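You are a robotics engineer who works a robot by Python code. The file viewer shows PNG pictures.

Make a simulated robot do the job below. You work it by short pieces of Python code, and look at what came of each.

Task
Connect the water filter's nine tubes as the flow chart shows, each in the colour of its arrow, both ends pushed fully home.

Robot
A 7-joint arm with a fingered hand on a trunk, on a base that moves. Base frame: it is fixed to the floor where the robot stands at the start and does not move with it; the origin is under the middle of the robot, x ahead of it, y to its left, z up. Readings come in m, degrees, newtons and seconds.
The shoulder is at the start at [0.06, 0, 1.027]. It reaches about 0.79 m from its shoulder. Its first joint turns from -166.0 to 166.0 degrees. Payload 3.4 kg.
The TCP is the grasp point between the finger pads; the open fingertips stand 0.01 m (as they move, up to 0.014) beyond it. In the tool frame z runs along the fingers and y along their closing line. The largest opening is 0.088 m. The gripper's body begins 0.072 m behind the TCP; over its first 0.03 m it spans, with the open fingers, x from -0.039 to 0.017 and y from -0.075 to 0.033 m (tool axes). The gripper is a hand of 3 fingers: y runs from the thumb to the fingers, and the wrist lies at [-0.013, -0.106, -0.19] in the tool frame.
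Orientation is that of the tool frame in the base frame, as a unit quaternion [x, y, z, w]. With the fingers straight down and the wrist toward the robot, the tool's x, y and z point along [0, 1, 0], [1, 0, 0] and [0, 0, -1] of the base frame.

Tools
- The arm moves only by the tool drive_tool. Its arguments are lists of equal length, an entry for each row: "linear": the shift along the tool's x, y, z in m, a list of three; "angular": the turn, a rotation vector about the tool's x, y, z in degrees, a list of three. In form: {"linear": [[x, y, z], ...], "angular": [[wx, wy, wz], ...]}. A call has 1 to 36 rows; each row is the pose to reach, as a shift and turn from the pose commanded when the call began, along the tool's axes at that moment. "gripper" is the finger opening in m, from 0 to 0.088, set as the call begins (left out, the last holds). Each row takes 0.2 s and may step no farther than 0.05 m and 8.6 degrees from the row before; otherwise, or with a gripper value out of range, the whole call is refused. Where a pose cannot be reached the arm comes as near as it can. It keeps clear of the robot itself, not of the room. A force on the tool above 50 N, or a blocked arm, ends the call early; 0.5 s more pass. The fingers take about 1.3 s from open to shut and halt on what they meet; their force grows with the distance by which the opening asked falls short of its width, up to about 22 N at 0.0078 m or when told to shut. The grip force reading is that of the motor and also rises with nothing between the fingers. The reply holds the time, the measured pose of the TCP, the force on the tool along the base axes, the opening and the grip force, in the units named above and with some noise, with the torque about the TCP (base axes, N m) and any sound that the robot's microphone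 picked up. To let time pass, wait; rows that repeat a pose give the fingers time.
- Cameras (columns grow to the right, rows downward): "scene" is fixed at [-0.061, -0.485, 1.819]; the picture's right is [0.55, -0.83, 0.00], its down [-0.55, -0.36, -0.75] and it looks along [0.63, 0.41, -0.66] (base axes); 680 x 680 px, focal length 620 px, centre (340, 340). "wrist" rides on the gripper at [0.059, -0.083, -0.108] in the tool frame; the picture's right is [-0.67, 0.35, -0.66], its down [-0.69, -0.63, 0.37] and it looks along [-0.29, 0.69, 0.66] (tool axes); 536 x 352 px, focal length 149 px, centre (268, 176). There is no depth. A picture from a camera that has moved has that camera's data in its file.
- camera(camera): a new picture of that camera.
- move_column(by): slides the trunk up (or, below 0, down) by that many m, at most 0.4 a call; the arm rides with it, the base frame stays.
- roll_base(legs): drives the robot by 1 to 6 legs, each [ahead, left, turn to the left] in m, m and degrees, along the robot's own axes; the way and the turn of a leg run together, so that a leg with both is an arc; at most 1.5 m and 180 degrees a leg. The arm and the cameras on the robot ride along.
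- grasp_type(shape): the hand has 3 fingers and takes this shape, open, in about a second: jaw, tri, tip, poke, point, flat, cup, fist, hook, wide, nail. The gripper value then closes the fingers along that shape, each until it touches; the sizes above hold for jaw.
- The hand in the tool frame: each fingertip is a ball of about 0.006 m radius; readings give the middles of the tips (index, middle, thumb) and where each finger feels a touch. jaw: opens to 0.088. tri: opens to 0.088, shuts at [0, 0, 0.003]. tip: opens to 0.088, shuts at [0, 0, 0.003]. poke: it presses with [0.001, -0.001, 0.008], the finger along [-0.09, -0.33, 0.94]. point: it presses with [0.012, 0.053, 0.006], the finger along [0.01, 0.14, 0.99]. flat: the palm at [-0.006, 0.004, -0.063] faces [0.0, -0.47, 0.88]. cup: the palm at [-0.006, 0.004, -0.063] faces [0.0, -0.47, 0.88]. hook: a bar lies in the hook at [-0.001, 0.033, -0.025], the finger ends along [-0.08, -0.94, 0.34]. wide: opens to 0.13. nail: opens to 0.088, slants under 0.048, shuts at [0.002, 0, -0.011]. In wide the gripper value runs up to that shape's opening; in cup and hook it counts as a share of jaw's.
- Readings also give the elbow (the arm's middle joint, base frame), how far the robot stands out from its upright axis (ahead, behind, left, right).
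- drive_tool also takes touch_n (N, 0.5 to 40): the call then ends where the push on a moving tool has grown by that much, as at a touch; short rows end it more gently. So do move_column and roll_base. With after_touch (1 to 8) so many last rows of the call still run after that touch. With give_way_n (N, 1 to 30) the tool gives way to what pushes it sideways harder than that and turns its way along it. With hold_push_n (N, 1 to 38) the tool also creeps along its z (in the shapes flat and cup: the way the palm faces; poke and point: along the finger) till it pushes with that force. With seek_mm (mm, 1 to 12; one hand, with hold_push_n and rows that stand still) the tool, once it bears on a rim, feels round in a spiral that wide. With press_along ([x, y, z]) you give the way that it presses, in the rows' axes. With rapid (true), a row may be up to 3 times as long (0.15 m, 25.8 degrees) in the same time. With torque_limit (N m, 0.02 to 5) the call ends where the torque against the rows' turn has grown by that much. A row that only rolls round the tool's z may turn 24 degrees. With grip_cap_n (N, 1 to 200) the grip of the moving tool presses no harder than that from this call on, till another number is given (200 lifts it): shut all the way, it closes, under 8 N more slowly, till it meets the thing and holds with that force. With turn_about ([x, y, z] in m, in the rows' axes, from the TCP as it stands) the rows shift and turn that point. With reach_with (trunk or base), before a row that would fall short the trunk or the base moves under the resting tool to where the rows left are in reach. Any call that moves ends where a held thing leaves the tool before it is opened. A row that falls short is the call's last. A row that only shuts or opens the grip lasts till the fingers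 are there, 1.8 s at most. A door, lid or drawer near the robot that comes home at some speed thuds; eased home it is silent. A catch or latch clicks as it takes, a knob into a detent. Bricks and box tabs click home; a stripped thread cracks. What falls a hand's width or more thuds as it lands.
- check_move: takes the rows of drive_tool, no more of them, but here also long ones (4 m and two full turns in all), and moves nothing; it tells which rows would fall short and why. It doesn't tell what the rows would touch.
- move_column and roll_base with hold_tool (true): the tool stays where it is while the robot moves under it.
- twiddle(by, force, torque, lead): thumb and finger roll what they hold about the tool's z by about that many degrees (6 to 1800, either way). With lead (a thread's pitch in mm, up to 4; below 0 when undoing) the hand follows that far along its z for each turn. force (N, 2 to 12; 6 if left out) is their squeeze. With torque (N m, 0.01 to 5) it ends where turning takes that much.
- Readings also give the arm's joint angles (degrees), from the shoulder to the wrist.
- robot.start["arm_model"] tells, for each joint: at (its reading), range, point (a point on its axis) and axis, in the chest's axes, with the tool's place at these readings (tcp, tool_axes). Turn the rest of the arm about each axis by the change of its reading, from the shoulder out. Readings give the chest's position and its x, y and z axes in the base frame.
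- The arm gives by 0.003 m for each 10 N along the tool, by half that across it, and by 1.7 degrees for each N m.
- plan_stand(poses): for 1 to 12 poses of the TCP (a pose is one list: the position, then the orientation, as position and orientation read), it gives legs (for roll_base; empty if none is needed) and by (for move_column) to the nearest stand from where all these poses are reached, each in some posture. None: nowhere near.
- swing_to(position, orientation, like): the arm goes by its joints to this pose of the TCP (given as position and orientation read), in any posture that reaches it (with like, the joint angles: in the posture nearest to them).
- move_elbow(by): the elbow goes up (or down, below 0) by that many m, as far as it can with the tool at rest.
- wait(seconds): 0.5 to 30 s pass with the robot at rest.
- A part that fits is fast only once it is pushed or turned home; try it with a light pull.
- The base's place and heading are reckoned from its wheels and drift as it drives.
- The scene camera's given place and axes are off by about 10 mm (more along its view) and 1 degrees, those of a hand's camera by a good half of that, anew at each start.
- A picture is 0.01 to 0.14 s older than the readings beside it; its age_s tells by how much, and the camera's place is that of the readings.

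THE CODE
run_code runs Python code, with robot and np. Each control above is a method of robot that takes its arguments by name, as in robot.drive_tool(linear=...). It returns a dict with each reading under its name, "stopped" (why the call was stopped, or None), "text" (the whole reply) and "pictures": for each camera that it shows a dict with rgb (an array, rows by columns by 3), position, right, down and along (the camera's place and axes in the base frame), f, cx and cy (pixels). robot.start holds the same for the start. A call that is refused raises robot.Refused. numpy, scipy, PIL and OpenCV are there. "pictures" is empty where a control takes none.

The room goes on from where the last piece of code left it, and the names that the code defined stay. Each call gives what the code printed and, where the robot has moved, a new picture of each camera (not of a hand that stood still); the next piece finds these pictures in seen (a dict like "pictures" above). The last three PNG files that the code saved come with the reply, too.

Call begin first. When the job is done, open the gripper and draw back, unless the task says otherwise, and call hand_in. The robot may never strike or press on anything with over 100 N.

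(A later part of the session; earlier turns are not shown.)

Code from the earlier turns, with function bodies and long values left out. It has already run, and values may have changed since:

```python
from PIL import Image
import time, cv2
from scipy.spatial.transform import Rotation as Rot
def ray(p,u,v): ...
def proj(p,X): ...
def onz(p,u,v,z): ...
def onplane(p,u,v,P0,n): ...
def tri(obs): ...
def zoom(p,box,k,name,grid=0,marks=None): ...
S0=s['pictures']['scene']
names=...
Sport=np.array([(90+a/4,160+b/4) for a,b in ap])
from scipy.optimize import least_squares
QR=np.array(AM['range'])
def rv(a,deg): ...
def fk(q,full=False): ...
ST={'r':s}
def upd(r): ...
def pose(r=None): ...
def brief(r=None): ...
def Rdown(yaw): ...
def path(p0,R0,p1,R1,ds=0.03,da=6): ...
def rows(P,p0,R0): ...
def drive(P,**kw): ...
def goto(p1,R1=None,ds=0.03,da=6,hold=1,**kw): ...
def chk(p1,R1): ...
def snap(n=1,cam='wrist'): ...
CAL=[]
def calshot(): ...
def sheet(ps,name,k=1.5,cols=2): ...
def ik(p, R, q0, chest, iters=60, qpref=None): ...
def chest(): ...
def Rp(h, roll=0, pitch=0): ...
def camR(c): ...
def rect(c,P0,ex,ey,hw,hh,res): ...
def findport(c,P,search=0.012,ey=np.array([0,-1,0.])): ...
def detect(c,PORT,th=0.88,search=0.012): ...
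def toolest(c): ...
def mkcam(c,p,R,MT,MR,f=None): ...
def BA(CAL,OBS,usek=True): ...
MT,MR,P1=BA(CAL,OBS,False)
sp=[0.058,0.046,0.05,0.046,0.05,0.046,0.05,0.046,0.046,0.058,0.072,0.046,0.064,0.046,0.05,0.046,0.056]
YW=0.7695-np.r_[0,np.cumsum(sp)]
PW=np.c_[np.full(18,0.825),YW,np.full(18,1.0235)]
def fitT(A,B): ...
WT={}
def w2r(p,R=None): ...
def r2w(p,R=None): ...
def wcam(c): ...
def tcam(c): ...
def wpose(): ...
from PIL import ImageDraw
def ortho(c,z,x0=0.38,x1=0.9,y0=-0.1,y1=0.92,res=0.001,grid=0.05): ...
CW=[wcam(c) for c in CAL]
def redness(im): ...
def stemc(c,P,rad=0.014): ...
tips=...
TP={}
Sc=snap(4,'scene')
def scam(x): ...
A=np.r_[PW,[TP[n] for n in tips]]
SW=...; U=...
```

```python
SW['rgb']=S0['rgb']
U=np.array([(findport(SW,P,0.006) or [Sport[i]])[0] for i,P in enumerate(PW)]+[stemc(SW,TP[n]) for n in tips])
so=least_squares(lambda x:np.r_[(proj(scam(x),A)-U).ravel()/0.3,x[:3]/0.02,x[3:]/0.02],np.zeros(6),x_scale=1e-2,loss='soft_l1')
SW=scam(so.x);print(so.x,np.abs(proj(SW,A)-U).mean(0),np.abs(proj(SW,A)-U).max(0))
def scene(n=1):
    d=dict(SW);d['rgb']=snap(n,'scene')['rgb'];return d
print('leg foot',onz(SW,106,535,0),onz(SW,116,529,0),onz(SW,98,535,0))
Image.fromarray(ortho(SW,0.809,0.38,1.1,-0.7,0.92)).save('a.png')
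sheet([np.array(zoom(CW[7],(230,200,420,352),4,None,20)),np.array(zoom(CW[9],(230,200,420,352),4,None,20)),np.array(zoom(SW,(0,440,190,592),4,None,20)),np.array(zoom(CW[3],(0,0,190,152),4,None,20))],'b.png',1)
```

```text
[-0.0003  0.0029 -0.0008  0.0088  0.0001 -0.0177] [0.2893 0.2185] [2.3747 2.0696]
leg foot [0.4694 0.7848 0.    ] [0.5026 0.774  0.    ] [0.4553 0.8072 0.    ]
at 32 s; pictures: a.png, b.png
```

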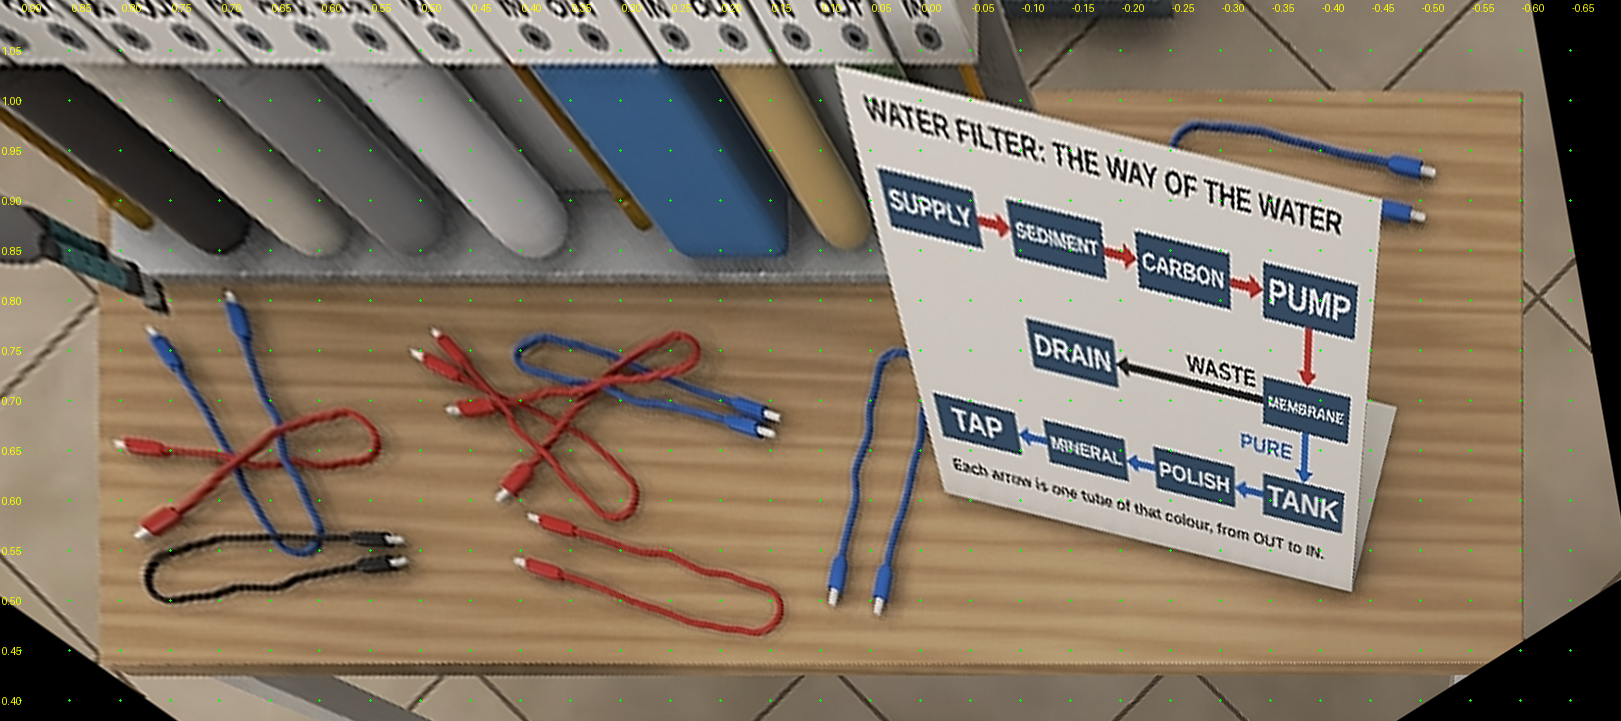

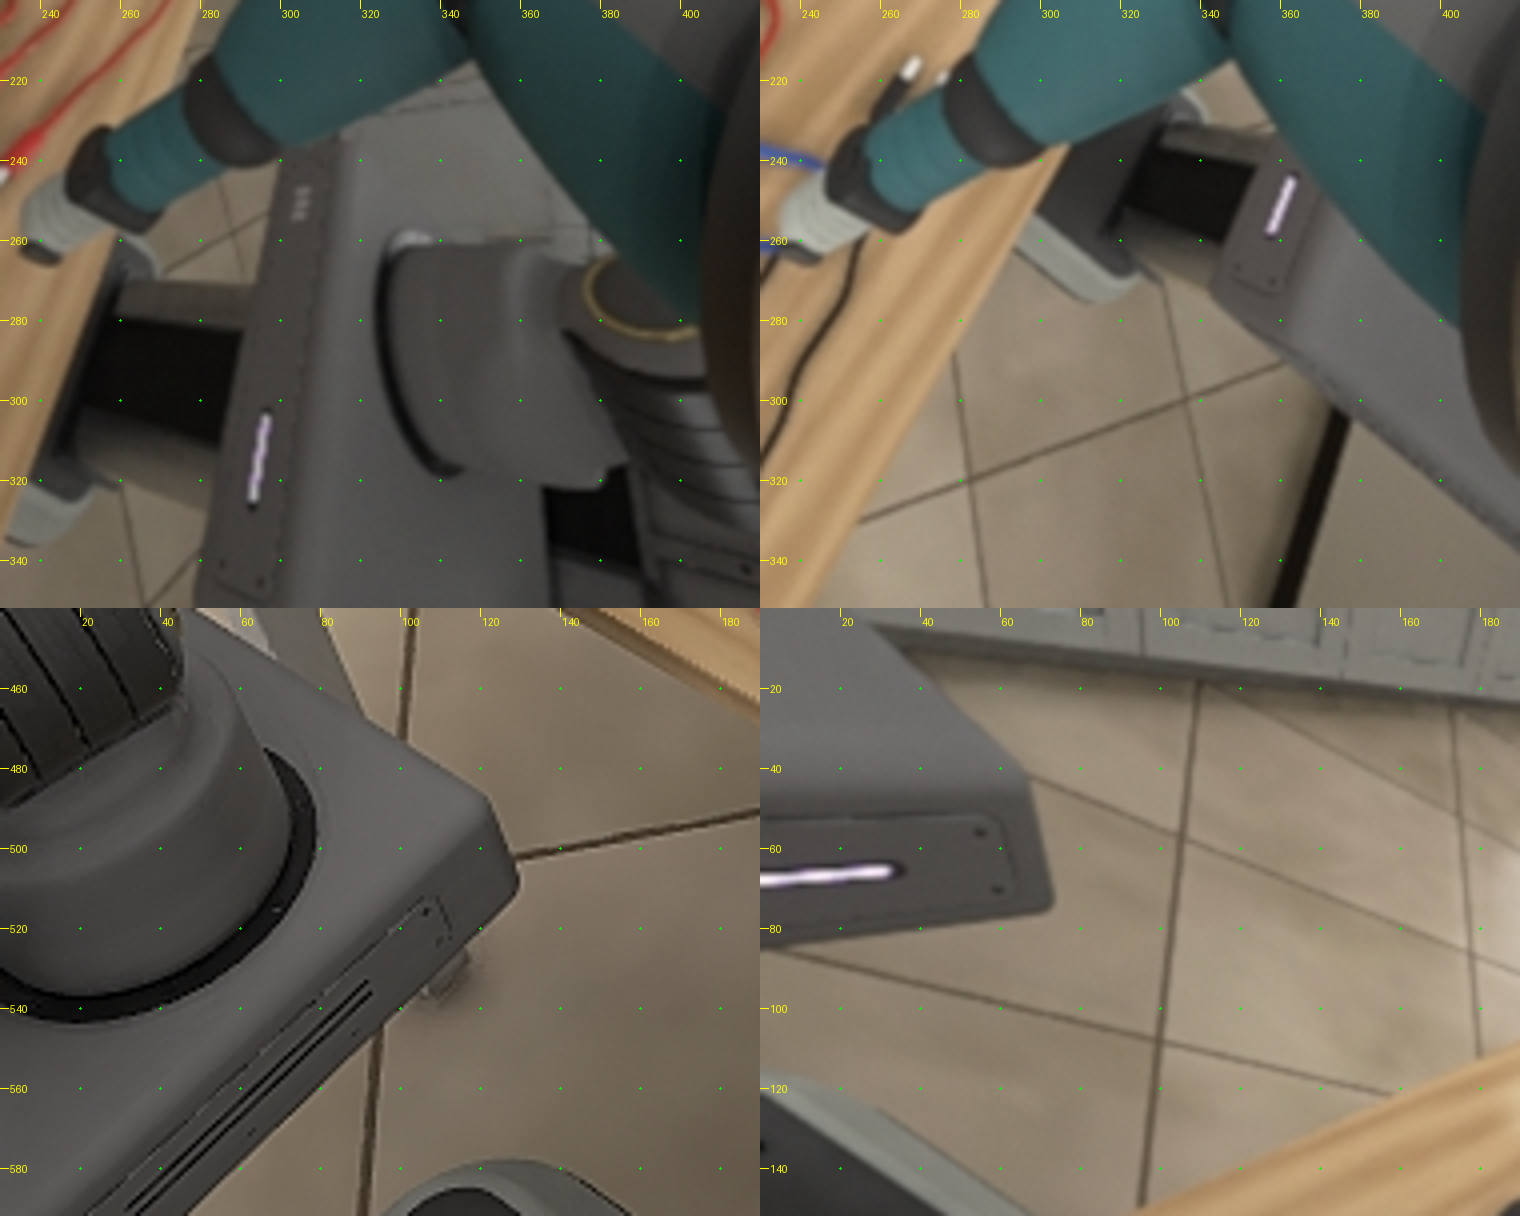

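```python
print(tri([(CW[7],293,325),(CW[9],358,258.5),(CW[3],33,65.5)])[0],tri([(CW[9],342.5,274),(CW[3],73.5,75)])[0],tri([(CW[9],363,281),(CW[3],67,42)])[0])
def gow(p,R=None,**kw):
    if R is None:R=wpose()[1]
    return goto(*w2r(p,R),**kw)
def chkw(p,R): return chk(*w2r(p,R))
print(chkw([0.53,0.47,0.9],Rp(75)))
gow([0.56,0.47,0.98],Rp(75),gripper=0.03);brief();print(ST['r']['elbow'])
r=upd(robot.move_elbow(by=0.15));brief();print(r['elbow'])
gow([0.53,0.465,0.86],Rp(75));brief();print(ST['r']['elbow'],ST['r']['fingertips'])
```

```text
[0.3049 0.464  0.8287] [0.2971 0.5157 0.7926] [0.3068 0.5114 0.8671]
every row is in reach
fingertips at the last pose, as now bent (base frame): [[0.578, 0.46, 0.898], [0.575, 0.446, 0.897], [0.481, 0.48, 0.899]]
t 34.9 p [0.5574 0.4678 0.9811] F [0.0, 0.0, -0.3] w 0.0293 ff 0.1 q [-130.3, 16.0, -106.8, 122.2, -14.7, 34.8, 51.5] base [0.1258, 0.3273, 0.1] stop None
[0.1731, 0.3959, 1.2802]
t 35.8 p [0.5576 0.4675 0.9812] F [-0.5, -0.3, -0.4] w 0.0293 ff 0.0 q [-139.7, 10.2, -113.5, 122.1, -25.6, 36.7, 60.1] base [0.1258, 0.3273, 0.1] stop None
[0.1846, 0.3732, 1.2852]
t 37.3 p [0.5303 0.4633 0.858 ] F [0.4, -0.2, -0.6] w 0.0293 ff 0.0 q [-148.6, -19.4, -113.7, 135.9, -86.1, 42.4, 116.1] base [0.1258, 0.3273, 0.1] stop None
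[0.2899, 0.3014, 1.2679] [[0.0048, 0.0201, 0.0031], [-0.0094, 0.0215, 0.0038], [-0.0004, -0.0208, 0.0025]]
at 37 s; pictures: scene, wrist
```

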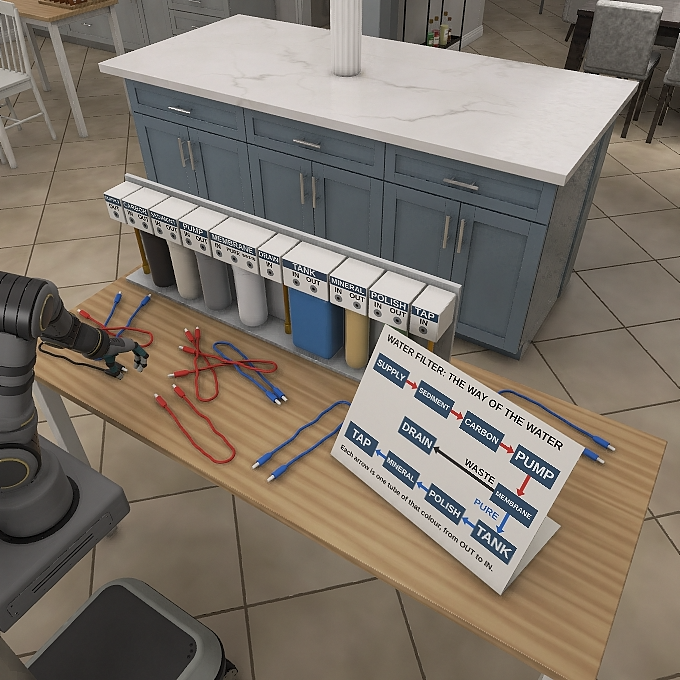

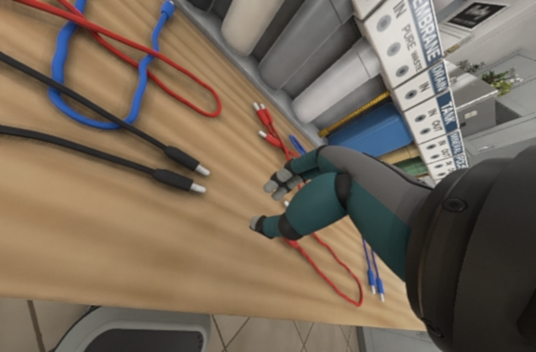

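```python
gow([0.53,0.465,0.825],Rp(75));brief()
r=gow([0.53,0.465,0.80],Rp(75),ds=0.002,touch_n=2);print(r['text'])
r=upd(robot.wait(seconds=0.6));print(r['mean force'],wpose()[0],r['fingertips']);c=wcam(snap());print(c['toolw'][0])
gow([0.53,0.465,0.9],Rp(75));brief()
```

```text
t 38.1 p [0.5308 0.4631 0.8265] F [0.4, -0.6, 0.1] w 0.0293 ff 0.1 q [-149.5, -32.2, -114.8, 136.2, -99.8, 50.3, 124.3] base [0.1258, 0.3273, 0.1] stop None
STOPPED: stopped in row 11: the force on the tool changed by as much as was asked; the commanded pose now lies on the row's line, as far along as the tool got
time: 40.8
position: [0.531, 0.4642, 0.8107]
orientation: [0.792, 0.611, 0.003, -0.001]
wrist_force: [0.6, -1.5, 3.0]
ft_torque: [-0.04, -0.04, -0.02]
width: 0.0302
finger_force: 0.0
shape: jaw
fingertips: [[0.0048, 0.0201, 0.0031], [-0.0093, 0.0208, 0.0026], [-0.0004, -0.0208, 0.0025]]
touch: [-, [-0.0082, 0.0205, 0.0095], -]
joint angles: [-150.2, -38.4, -115.8, 136.0, -105.5, 54.6, 126.7]
elbow: [0.3545, 0.2656, 1.2231]
joints allow a turn about the tool's z of: [70.0, -130.0]
trunk travel left (down, up): [-0.5, 0.09]
robot x, y, heading: [0.1258, 0.3273, 0.1]
stands out: [0.452, 0.249, 0.262, 0.262]
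chest position: [0.1279, 0.3267, 1.0268]
chest axes: [[1.0, 0.0015, 0.0004], [-0.0015, 1.0, -0.0005], [-0.0004, 0.0005, 1.0]]
stopped in row 11: the force on the tool changed by as much as was asked; the commanded pose now lies on the row's line, as far along as the tool got
[0.32, -0.37, 1.5] [0.531  0.4662 0.8108] [[0.0048, 0.0201, 0.0031], [-0.0093, 0.0208, 0.0026], [-0.0004, -0.0208, 0.0025]]
[0.5309 0.4662 0.8105]
t 42.5 p [0.5282 0.4623 0.8996] F [0.2, 0.2, 0.7] w 0.0297 ff 0.1 q [-126.3, -24.6, -88.0, 134.7, -80.2, 51.4, 105.5] base [0.1258, 0.3273, 0.1] stop None
at 43 s; pictures: scene, wrist
```

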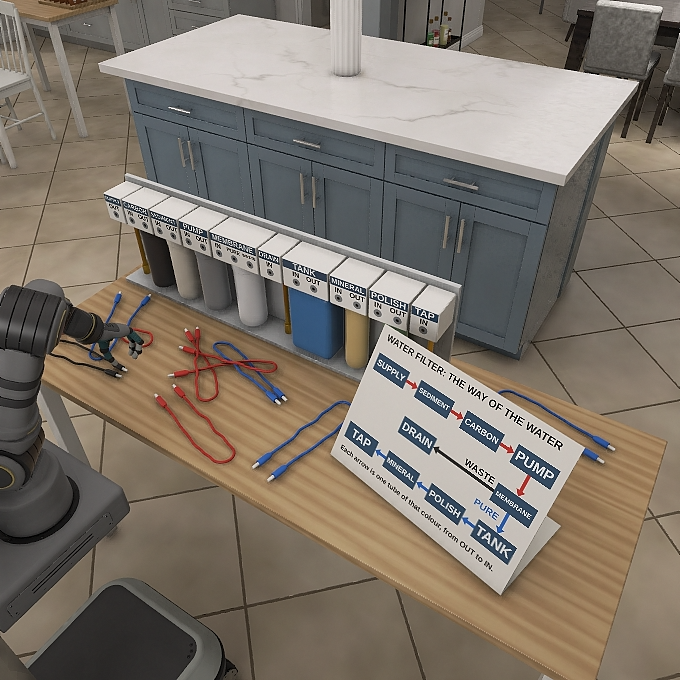

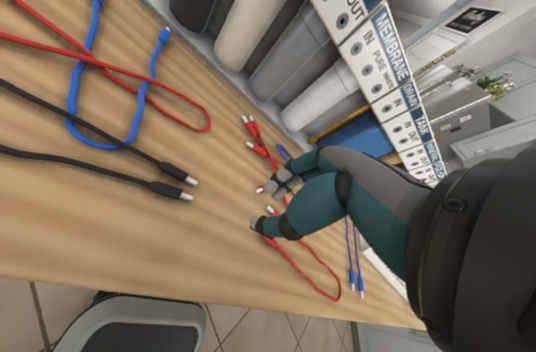

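```python
gow([0.56,0.42,0.98],Rp(75))
upd(robot.move_column(by=0.085));brief();print(ST['r']['chest position'],ST['r']['trunk travel left (down, up)'])
def bestq(pw,Rw,ch=None,seeds=None):
    p,R=w2r(pw,Rw);ch=ch or chest()
    wr=rv([0,0,1],-ch[3])@(p+R@np.array([-0.013,-0.106,-0.19])-np.array(ch[:3]))-[0.06,0,0]
    a=-np.degrees(np.arctan2(wr[1],wr[0]));out=[]
    for q5,q6,q7 in seeds or [(0,60,0),(-40,70,100),(40,70,-100)]:
        q,e=ik(p,R,[a,20,0,90,q5,q6,q7],ch,40)
        if e<0.002:out.append((np.min(np.minimum(q-QR[:,0],QR[:,1]-q)),q))
    return max(out,key=lambda t:t[0]) if out else (-1,None)
def swing(pw,Rw,like=None):
    if like is None:like=bestq(pw,Rw)[1]
    p,R=w2r(pw,Rw)
    return upd(robot.swing_to(position=list(map(float,p)),orientation=list(map(float,Rot.from_matrix(R).as_quat())),like=list(map(float,like))))
print(bestq([0.56,0.36,1.0],Rp(75)))
swing([0.56,0.36,1.0],Rp(75));brief()
gow([0.535,0.34,0.85],Rp(75));brief()
upd(robot.wait(seconds=0.5));c=wcam(snap(3))
zoom(c,(130,100,330,280),6,'a.png',20)
Image.fromarray(ortho(c,0.8095,0.49,0.63,0.29,0.45,0.00015,0.01)).save('b.png')
```

```text
t 45.5 p [0.5618 0.4195 1.0643] F [-0.1, -0.3, -0.1] w 0.0297 ff 0.1 q [-106.0, -34.2, -69.9, 126.7, -73.9, 60.9, 84.8] base [0.1258, 0.3273, 0.1] stop None
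[0.1275, 0.327, 1.1113] [-0.585, 0.005]
(np.float64(11.106949375193324), array([ 23.2509,  -4.2763,  32.4656, 135.8931, -43.1118,  18.0878,  62.4397]))
t 49.1 p [0.5616 0.3581 0.9995] F [0.2, 0.0, 0.9] w 0.0297 ff 0.0 q [17.8, -3.9, 27.0, 136.0, -44.4, 18.1, 63.4] base [0.1258, 0.3273, 0.1] stop None
t 50.8 p [0.5346 0.3398 0.8508] F [-0.3, -0.3, 0.0] w 0.0297 ff 0.0 q [28.2, 28.9, 33.3, 142.6, -137.2, 33.5, 145.9] base [0.1258, 0.3273, 0.1] stop None
at 51 s; pictures: scene, wrist, a.png, b.png
```

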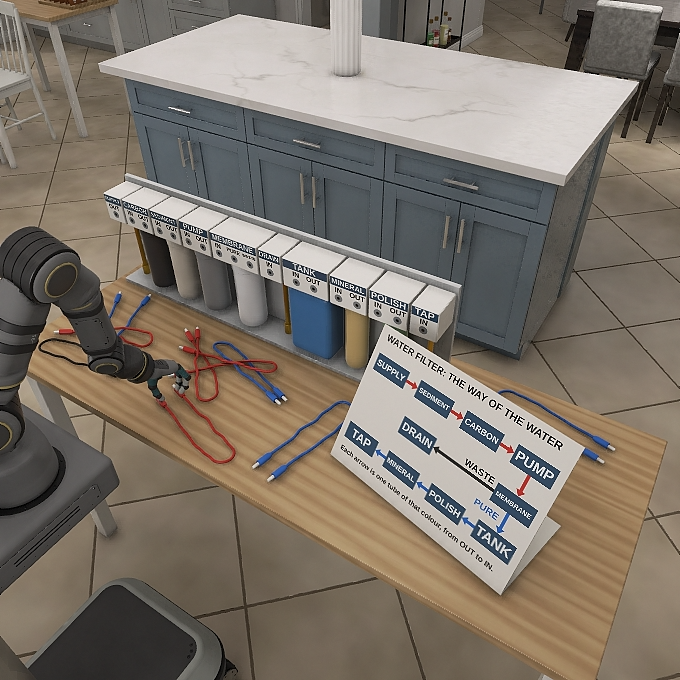

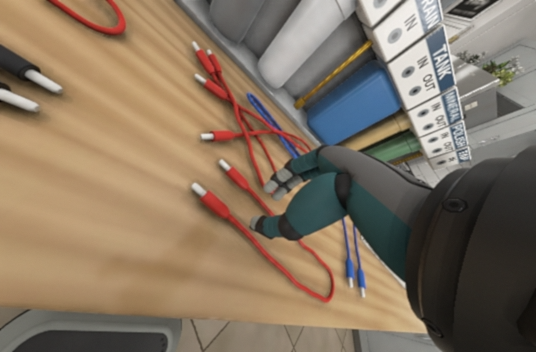

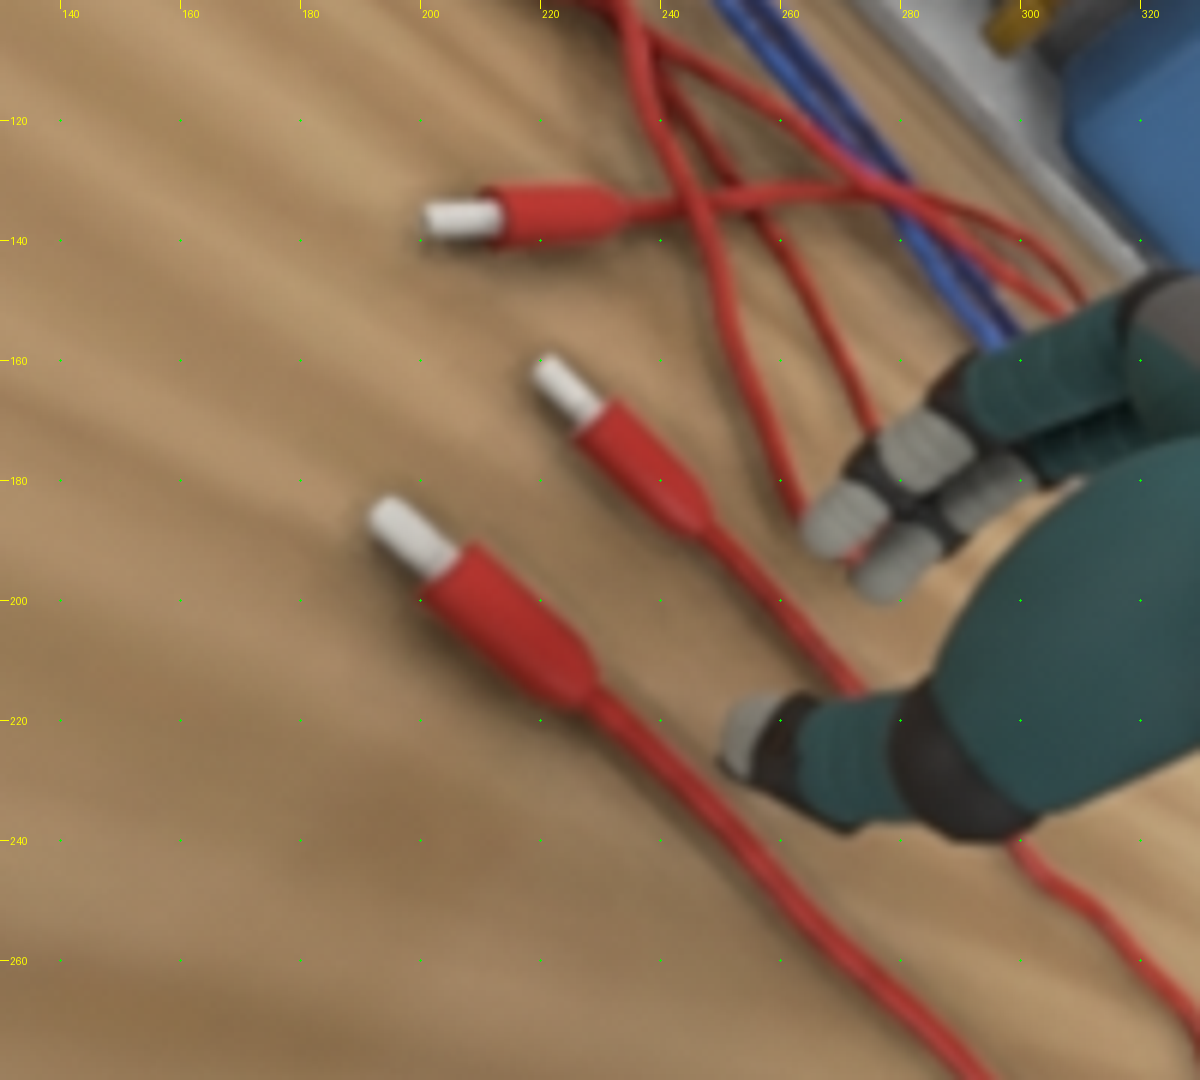

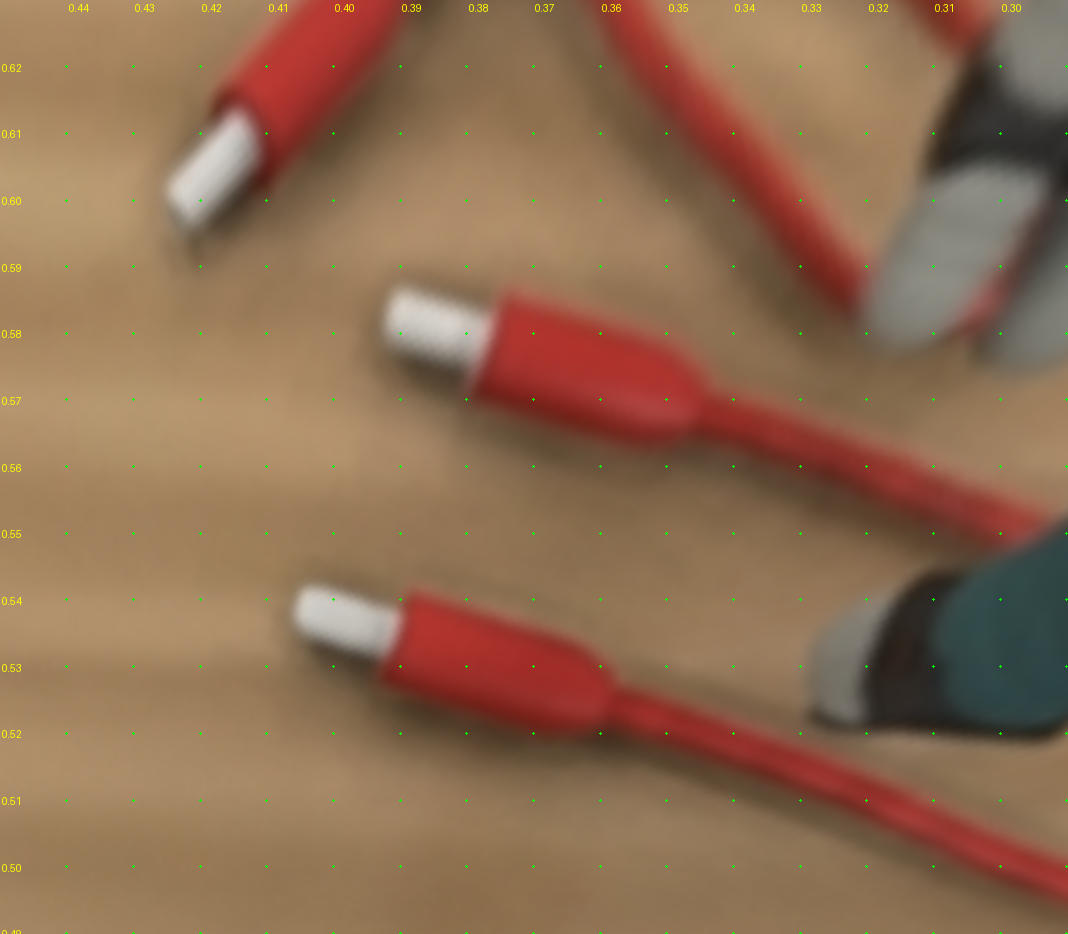

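```python
from scipy.spatial import ConvexHull
from scipy.special import erf
DIM=dict(ls=0.015,rs=0.0032,lb=0.027,rb=0.0063,lt=0.007)
_an=np.linspace(0,2*np.pi,20,endpoint=False)
def hullpts(c,S,a,secs):
    u=np.cross(a,[0.13,0.21,1.]);u/=np.linalg.norm(u);v=np.cross(a,u)
    cir=np.cos(_an)[:,None]*u+np.sin(_an)[:,None]*v
    return proj(c,np.concatenate([S+a*s_+cir*r_ for s_,r_ in secs]))
def sdist(pts,G):
    E=ConvexHull(pts).equations
    return (G@E[:,:2].T+E[:,2]).max(1)
def secs(D):
    return [(0,D['rs']),(D['ls']-0.0006,D['rs']),(D['ls'],D['rs']-0.0006)],[(0,D['rb']),(-D['lb'],D['rb']),(-D['lb']-D['lt'],0.003)]
def render(c,S,a,G,D=DIM,sig=0.8):
    s1,s2=secs(D)
    ms=0.5-0.5*erf(sdist(hullpts(c,S,a,s1),G)/sig/1.414);mb=0.5-0.5*erf(sdist(hullpts(c,S,a,s2),G)/sig/1.414)
    if (c['position']-S)@a>0: mb=mb*(1-ms)
    else: ms=ms*(1-mb)
    return ms,mb
def feats(rgb):
    f=rgb.astype(float);return np.stack([0.6*f.mean(-1),f[...,0]-f[...,1],f[...,2]-f[...,1]],-1)
def window(c,S,a,back=0.03,pad=3):
    pts=hullpts(c,S,a,[(DIM['ls'],DIM['rs']+0.001),(0.001,DIM['rb']),(-back,DIM['rb'])])
    lo=np.maximum(np.floor(pts.min(0)-pad-1).astype(int),0);hi=np.minimum(np.ceil(pts.max(0)+pad+1).astype(int),c['rgb'].shape[1::-1])
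    v,u=np.mgrid[lo[1]:hi[1],lo[0]:hi[0]];G=np.c_[u.ravel(),v.ravel()]+0.5
    k=sdist(pts,G)<pad
    return G[k],feats(c['rgb'][v.ravel()[k],u.ravel()[k]])
def resid(c,S,a,G,F,D=DIM):
    ms,mb=render(c,S,a,G,D);A=np.c_[ms,mb,1-ms-mb]
    co=np.linalg.solve(A.T@A+1e-3*np.eye(3),A.T@F)
    return (F-A@co).ravel()
def axis(h,e): return np.array([np.cos(np.radians(h))*np.cos(np.radians(e)),np.sin(np.radians(h))*np.cos(np.radians(e)),np.sin(np.radians(e))])
ZP=0.8095
def fitplug(cs,x,y,h,z=None,e=0,free=False,coarse=True):
    # S = shoulder centre; h heading of stem; e elevation
    z=ZP if z is None else z;z0=z
    v=np.array([x*1000,y*1000,h,z*1000,e],float)
    for it,pad in enumerate((6,4,3) if coarse else (3,3)):
        Ws=[window(c,np.array([v[0],v[1],v[3]])/1000,axis(v[2],v[4]),pad=pad) for c in cs]
        def fun(w):
            S=np.array([w[0],w[1],w[3]])/1000;a=axis(w[2],w[4])
            return np.concatenate([resid(c,S,a,*W)/10 for c,W in zip(cs,Ws)]+[[(w[3]-z0*1000)/(3 if free else 0.01),(w[4]-e)/(5 if free else 0.01)]])
        so=least_squares(fun,v,loss='soft_l1',diff_step=None,max_nfev=30);v=so.x
    return np.array([v[0],v[1],v[3]])/1000,v[2],v[4],np.sqrt(np.mean(so.fun**2))
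def overlay(c,S,a,k=8,half=36):
    u=proj(c,S-a*0.008);box=(int(u[0])-half,int(u[1])-half,int(u[0])+half,int(u[1])+half)
    im=zoom(c,box,k,None);d=ImageDraw.Draw(im)
    for sc in secs(DIM):
        pts=hullpts(c,S,a,sc);pts=pts[ConvexHull(pts).vertices]
        q=[tuple((p-box[:2])*k) for p in pts];d.line(q+q[:1],fill=(0,255,0))
    return np.array(im)
t0=time.time();ims=[]
for g,vs in (((0.534,0.391,75),(3,4,5,7,8)),((0.579,0.377,75),(3,4,5,6,7)),((0.609,0.413,132),(2,3,4,5,6,7,8))):
    S,h,e,rm=fitplug([c],*g);print(S,h,e,rm)
    S,h,e,rm=fitplug([c]+[CW[i] for i in vs],S[0],S[1],h,free=True,coarse=False);print('multi',S,h,e,rm);ims.append(overlay(c,S,axis(h,e)))
    cs=[c]+[CW[i] for i in vs];Ws=[window(cc,S,axis(h,e),back=0.036) for cc in cs]
    so=least_squares(lambda w:np.concatenate([resid(cc,S+axis(h,e)*w[5]/1000,axis(h,e),*W,dict(zip(DIM,w[:5]/1000)))/10 for cc,W in zip(cs,Ws)]),np.r_[np.array(list(DIM.values()))*1000,0],loss='soft_l1');print(so.x)
print(time.time()-t0)
sheet(ims,'a.png',1,3)
```

```text
[0.5349 0.3909 0.8095] 72.20419308161016 -0.000436973050035428 0.7950226227069567
multi [0.5351 0.3906 0.8089] 72.71696420155423 0.38497586094897157 0.7764508777051177
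[15.621   3.2158 22.8835  6.583  17.7786  0.0678]
[0.5789 0.3771 0.8095] 72.34911187827507 -0.00027896842533948964 0.8215229213949782
multi [0.5789 0.3768 0.8093] 72.82430548041721 0.04650930660773888 0.7206654928248057
[15.4109  3.1885 22.1929  6.5573 18.7888  0.0919]
[0.6106 0.4131 0.8095] 137.61081959221931 -0.000988339533138307 0.9917021120486121
multi [0.6099 0.413  0.8098] 137.94718090522156 -0.5282330918487412 0.7466107129596457
[15.407   3.3311 22.7432  6.5994 18.6531  0.1287]
8.206140995025635
at 51 s; pictures: a.png
```

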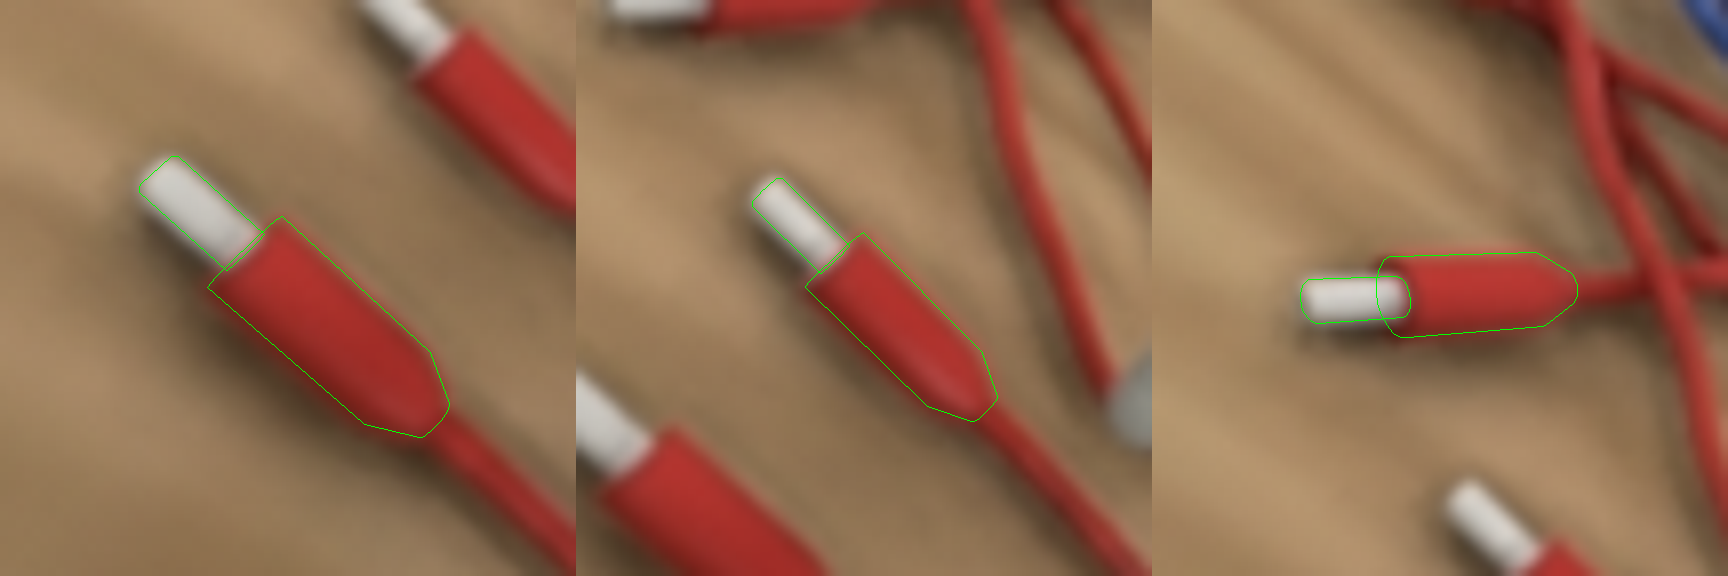

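```python
DIM.update(ls=0.0154,rs=0.0032,lb=0.0255,rb=0.0065,lt=0.009)
MT=MT+[0,0,0.0011];PW[:,2]=1.0224;PN={n:PW[i] for i,n in enumerate(names)};ZP=0.8081;SW['position']=SW['position']-[0,0,0.0011]
CW=[wcam(c) for c in CAL]
FILLED=set()
def localize(c,search=0.012,sxy=0.01,syaw=0.5,sz=0.0008,th=0.93,verbose=True,maxd=0.45):
    # refine WT from the free ports in a raw wrist picture
    for it in range(2):
        cw=wcam(c);ob={k:f for k,f in detect(cw,PW,th,search if it==0 else 0.004).items() if names[k] not in FILLED and np.linalg.norm(PW[k]-cw['position'])<maxd}
        if len(ob)<2:print('localize: too few',len(ob));return None
        if it==0:W0_=dict(WT);C=PW[list(ob)].mean(0);Cr=w2r(C)
        def setx(x):
            WT['yaw']=W0_['yaw']+x[3];t=Cr+x[:3]/1000-rv([0,0,1],WT['yaw'])@C;WT['t']=t
        def fun(x):
            setx(x);cw=wcam(c)
            return np.r_[np.concatenate([(proj(cw,PW[k])-f[0])/0.15 for k,f in ob.items()]),x[:2]/1000/sxy,WT['t'][2]/sz,x[3]/syaw]
        so=least_squares(fun,np.zeros(4),loss='soft_l1');setx(so.x)
    if verbose:print('loc',[names[k] for k in ob],'d(mm,deg)',so.x.round(2),'rms',np.sqrt(np.mean(so.fun**2)).round(2),'WT',round(WT['yaw'],2),WT['t'])
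    return so.x
def basew():
    b=ST['r']['robot x, y, heading'];p=r2w([b[0],b[1],0]);return p[0],p[1],b[2]-WT['yaw']
def base_to(x,y,hd=0,**kw):
    bx,by,bh=basew();d=rv([0,0,1],-bh)@np.array([x-bx,y-by,0]);legs=[[float(d[0]),float(d[1]),0.]]
    if abs(hd-bh)>1.5:legs.append([0.,0.,float(hd-bh)])
    r=upd(robot.roll_base(legs=legs,**kw));print('base',np.round(basew(),3),r['stopped']);return r
def shot(n=1):
    upd(robot.wait(seconds=0.5));return snap(n)
gow([0.56,0.34,1.0],Rp(75));brief()
gow([0.56,0.3,1.03],Rp(110,0,5));brief()
base_to(0.24,0.30)
c=shot();localize(c)
for P,R in (([0.52,0.087,0.85],Rp(173,0,5)),([0.81,0.2,1.022],Rp(0,0,5)),([0.81,0.377,1.022],Rp(0,0,5))):print(bestq(P,R))
print(chkw([0.52,0.1,0.9],Rp(173,0,5)))
```

```text
t 53.1 p [0.5604 0.3382 1.0003] F [-0.4, 0.6, -0.3] w 0.0297 ff 0.1 q [23.2, -4.5, 28.0, 136.4, -39.9, 16.0, 56.1] base [0.1258, 0.3273, 0.1] stop None
t 54.8 p [0.5624 0.2976 1.0277] F [0.6, 0.1, -0.1] w 0.0297 ff 0.1 q [1.4, -1.1, -17.1, 127.4, 47.7, 35.5, -72.8] base [0.1258, 0.3273, 0.1] stop None
base [ 0.245  0.3   -0.259] None
loc ['SED_O', 'PUM_I', 'PUM_O', 'MEM_I', 'PURE', 'WASTE'] d(mm,deg) [-1.75  1.41  1.07  0.1 ] rms 0.36 WT 0.46 [ 0.0019 -0.0053  0.0011]
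(np.float64(33.512835820678674), array([  74.37  ,   44.6505,   23.5699,  105.7683,    5.954 ,   62.8587, -138.4872]))
(np.float64(52.370215388525246), array([-19.8917,  37.3774, -27.1786,  79.2209, -23.5311,  62.6298, 100.0728]))
(np.float64(34.145555264748324), array([-31.0036,  44.1107, -16.0339,  65.3973, -25.7273,  80.8544, 116.1202]))
every row is in reach
fingertips at the last pose, as now bent (base frame): [[0.517, 0.12, 0.898], [0.531, 0.12, 0.896], [0.518, 0.079, 0.898]]
at 57 s; pictures: scene, wrist
```

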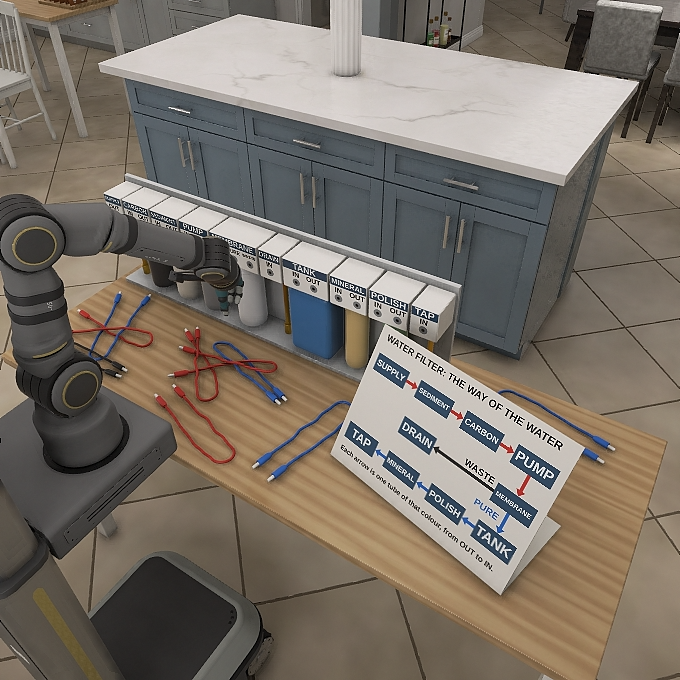

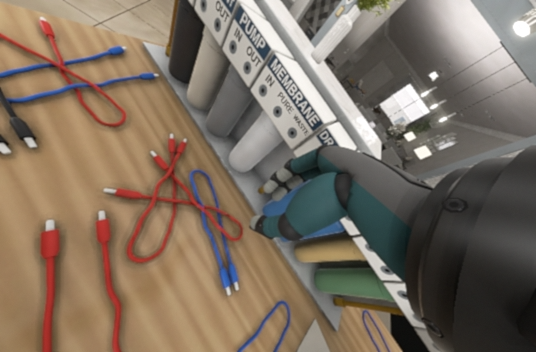

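```python
CH={}
for n,a,b in (('TL',(385.5,324),(546,372)),('TR',(584,447),(608,470)),('BL',(331,454),(459,411)),('BR',(501,595),(531,503))):
    X,rs=tri([(SW,*a),(CW[1],b[0]/1.5,b[1]/1.5)]);CH[n]=X;print(n,X,np.round(rs,1).tolist())
print(onz(SW,560,526,0.802),onz(CW[9],(1256-804)/1.5,(1140-1056)/1.5,0.802))
PITCH=5
def hover(x,y,h,dz=0.045,back=0.015,**kw):
    return gow(np.array([x,y,ZP+dz])-axis(h,0)*back,Rp(h,0,PITCH),**kw)
gow([0.52,0.15,0.98],Rp(150,0,5),gripper=0.028);brief()
gow([0.525,0.09,0.92],Rp(173,0,5));brief()
hover(0.511,0.087,173);brief()
c=wcam(shot(2));S,h,e,rm=fitplug([c],0.511,0.087,173);print(S,h,rm)
Image.fromarray(overlay(c,S,axis(h,e))).save('a.png')
```

```text
TL [1.1575 0.187  0.8701] [[-10.1, -55.1], [-22.6, 23.7]]
TR [ 1.2177 -0.2799  0.8186] [[-34.9, -116.8], [-27.5, 63.9]]
BL [0.92   0.1621 0.6433] [[5.5, -68.8], [-30.5, 29.0]]
BR [ 0.9076 -0.2449  0.6758] [[-21.8, -151.5], [-39.1, 98.4]]
[ 0.6968 -0.4746  0.802 ] [ 0.8114 -0.025   0.802 ]
t 58.6 p [0.5201 0.1476 0.9822] F [0.0, -0.3, -0.8] w 0.0288 ff 0.1 q [21.5, 10.3, -34.2, 126.5, 38.5, 72.9, -136.0] base [0.2457, 0.2966, 0.1] stop None
t 59.9 p [0.5228 0.0911 0.9186] F [0.8, 0.3, 0.1] w 0.0288 ff 0.1 q [28.7, 34.3, -29.0, 108.0, 35.2, 79.8, -157.9] base [0.2457, 0.2966, 0.1] stop None
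t 61.3 p [0.5293 0.0816 0.8551] F [0.6, 0.2, 0.5] w 0.0288 ff 0.1 q [30.7, 45.7, -26.7, 104.2, 40.2, 73.8, -162.5] base [0.2457, 0.2966, 0.1] stop None
[0.5116 0.0859 0.8081] 167.14805173115627 1.3243933484956247
at 62 s; pictures: scene, wrist, a.png
```

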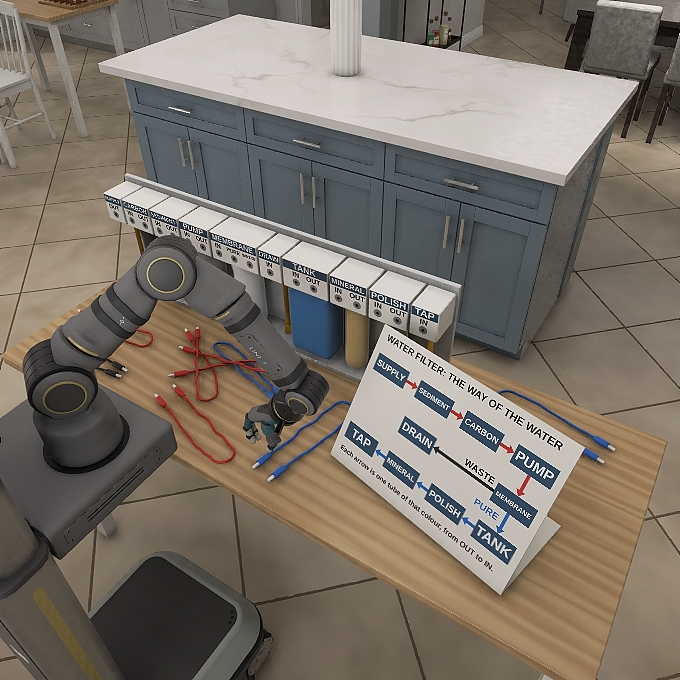

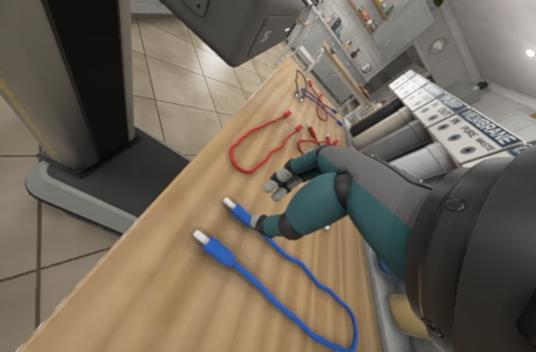

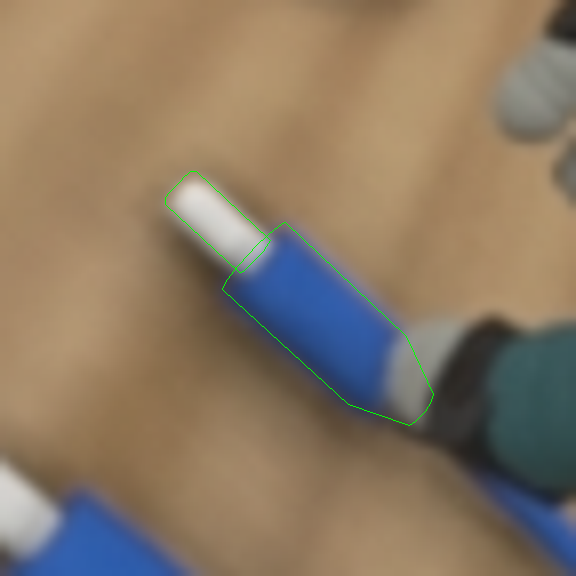

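```python
for n,a,b in (('TL',(385.5,324),(546,372)),('TR',(584,447),(608,470)),('BL',(331,454),(459,411)),('BR',(501,595),(531,503))):
    X,rs=tri([(SW,*a),(CW[0],b[0]/1.5,b[1]/1.5)]);CH[n]=X;print(n,X,np.round(rs,1).tolist())
hover(0.511,0.087,172,0.04,0.035)
c=wcam(shot(2));S,h,e,rm=fitplug([c],0.511,0.087,171);print(S,h,rm)
ims=[overlay(c,S,axis(h,e))]
def tips_(): print('tips',np.round(np.array(ST['r']['fingertips'])*1000,1).tolist(),'touch',ST['r'].get('touch'))
def grasp(S,h,back=0.015,rev=False,opening=0.028,press=1.5):
    R=Rp(h+180,0,-PITCH) if rev else Rp(h,0,PITCH)
    P=np.array(S)-axis(h,0)*back
    gow([P[0],P[1],0.832],R,gripper=opening)
    gow([P[0],P[1],0.819],R)
    gow([P[0],P[1],0.806],R,ds=0.002,touch_n=press,hold=0)
    upd(robot.wait(seconds=0.5));print('down err',(wpose()[0]-P)*1000,ST['r']['mean force']);tips_()
    r=upd(robot.drive_tool(linear=[[0,0,0]]*3,angular=[[0,0,0]]*3,gripper=0.0))
    r=upd(robot.wait(seconds=0.5));print('shut',r['width'],r['finger_force'],r['mean force']);tips_()
grasp(S,h)
c=wcam(snap(2));ims.append(overlay(c,S,axis(h,e)))
p,R=wpose();gow(p+[0,0,0.04],R,ds=0.008);c=wcam(shot(2));brief();tips_()
ims.append(np.array(zoom(c,(220,155,292,227),8,None)))
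sheet(ims,'a.png',1,3)
```

```text
TL [ 0.7551 -0.0608  1.0697] [[0.4, -1.5], [-0.5, 0.5]]
TR [ 0.6589 -0.4649  1.0636] [[0.2, -0.6], [-0.1, 0.2]]
BL [ 0.6167 -0.025   0.8081] [[1.7, -2.9], [-0.9, 1.2]]
BR [ 0.5112 -0.4333  0.8268] [[3.1, -5.8], [-1.0, 2.1]]
[0.5116 0.0864 0.8081] 167.7368317362142 0.9457718623614264
STOPPED: stopped in row 7: the force on the tool changed by as much as was asked; the commanded pose now lies on the row's line, as far along as the tool got
down err [ 0.9681 -0.6481  2.1327] [0.39, 0.31, 1.52]
tips [[4.8, 20.1, 3.1], [-9.8, 19.4, 3.1], [0.1, -21.1, 2.4]] touch [None, [-0.013, 0.0186, 0.0104], None]
shut 0.0079 21.8 [-0.82, -0.64, 1.32]
tips [[3.8, 10.1, 2.9], [-8.4, 9.5, 3.4], [1.3, -10.1, 1.6]] touch [[0.0037, 0.0068, 0.0033], [-0.0084, 0.0063, 0.0043], [-0.0005, -0.008, 0.0032]]
t 72.2 p [0.5288 0.0844 0.8495] F [0.5, 0.3, -0.2] w 0.0072 ff 22.1 q [33.3, 45.8, -24.9, 104.8, 42.3, 72.5, -160.1] base [0.2457, 0.2966, 0.1] stop None
tips [[3.8, 10.1, 2.9], [-7.6, 9.4, 3.0], [1.0, -11.0, 2.3]] touch [[0.0043, 0.0065, 0.0036], [-0.0076, 0.0065, 0.0048], [-0.0002, -0.0072, 0.0031]]
at 72 s; pictures: scene, wrist, a.png
```

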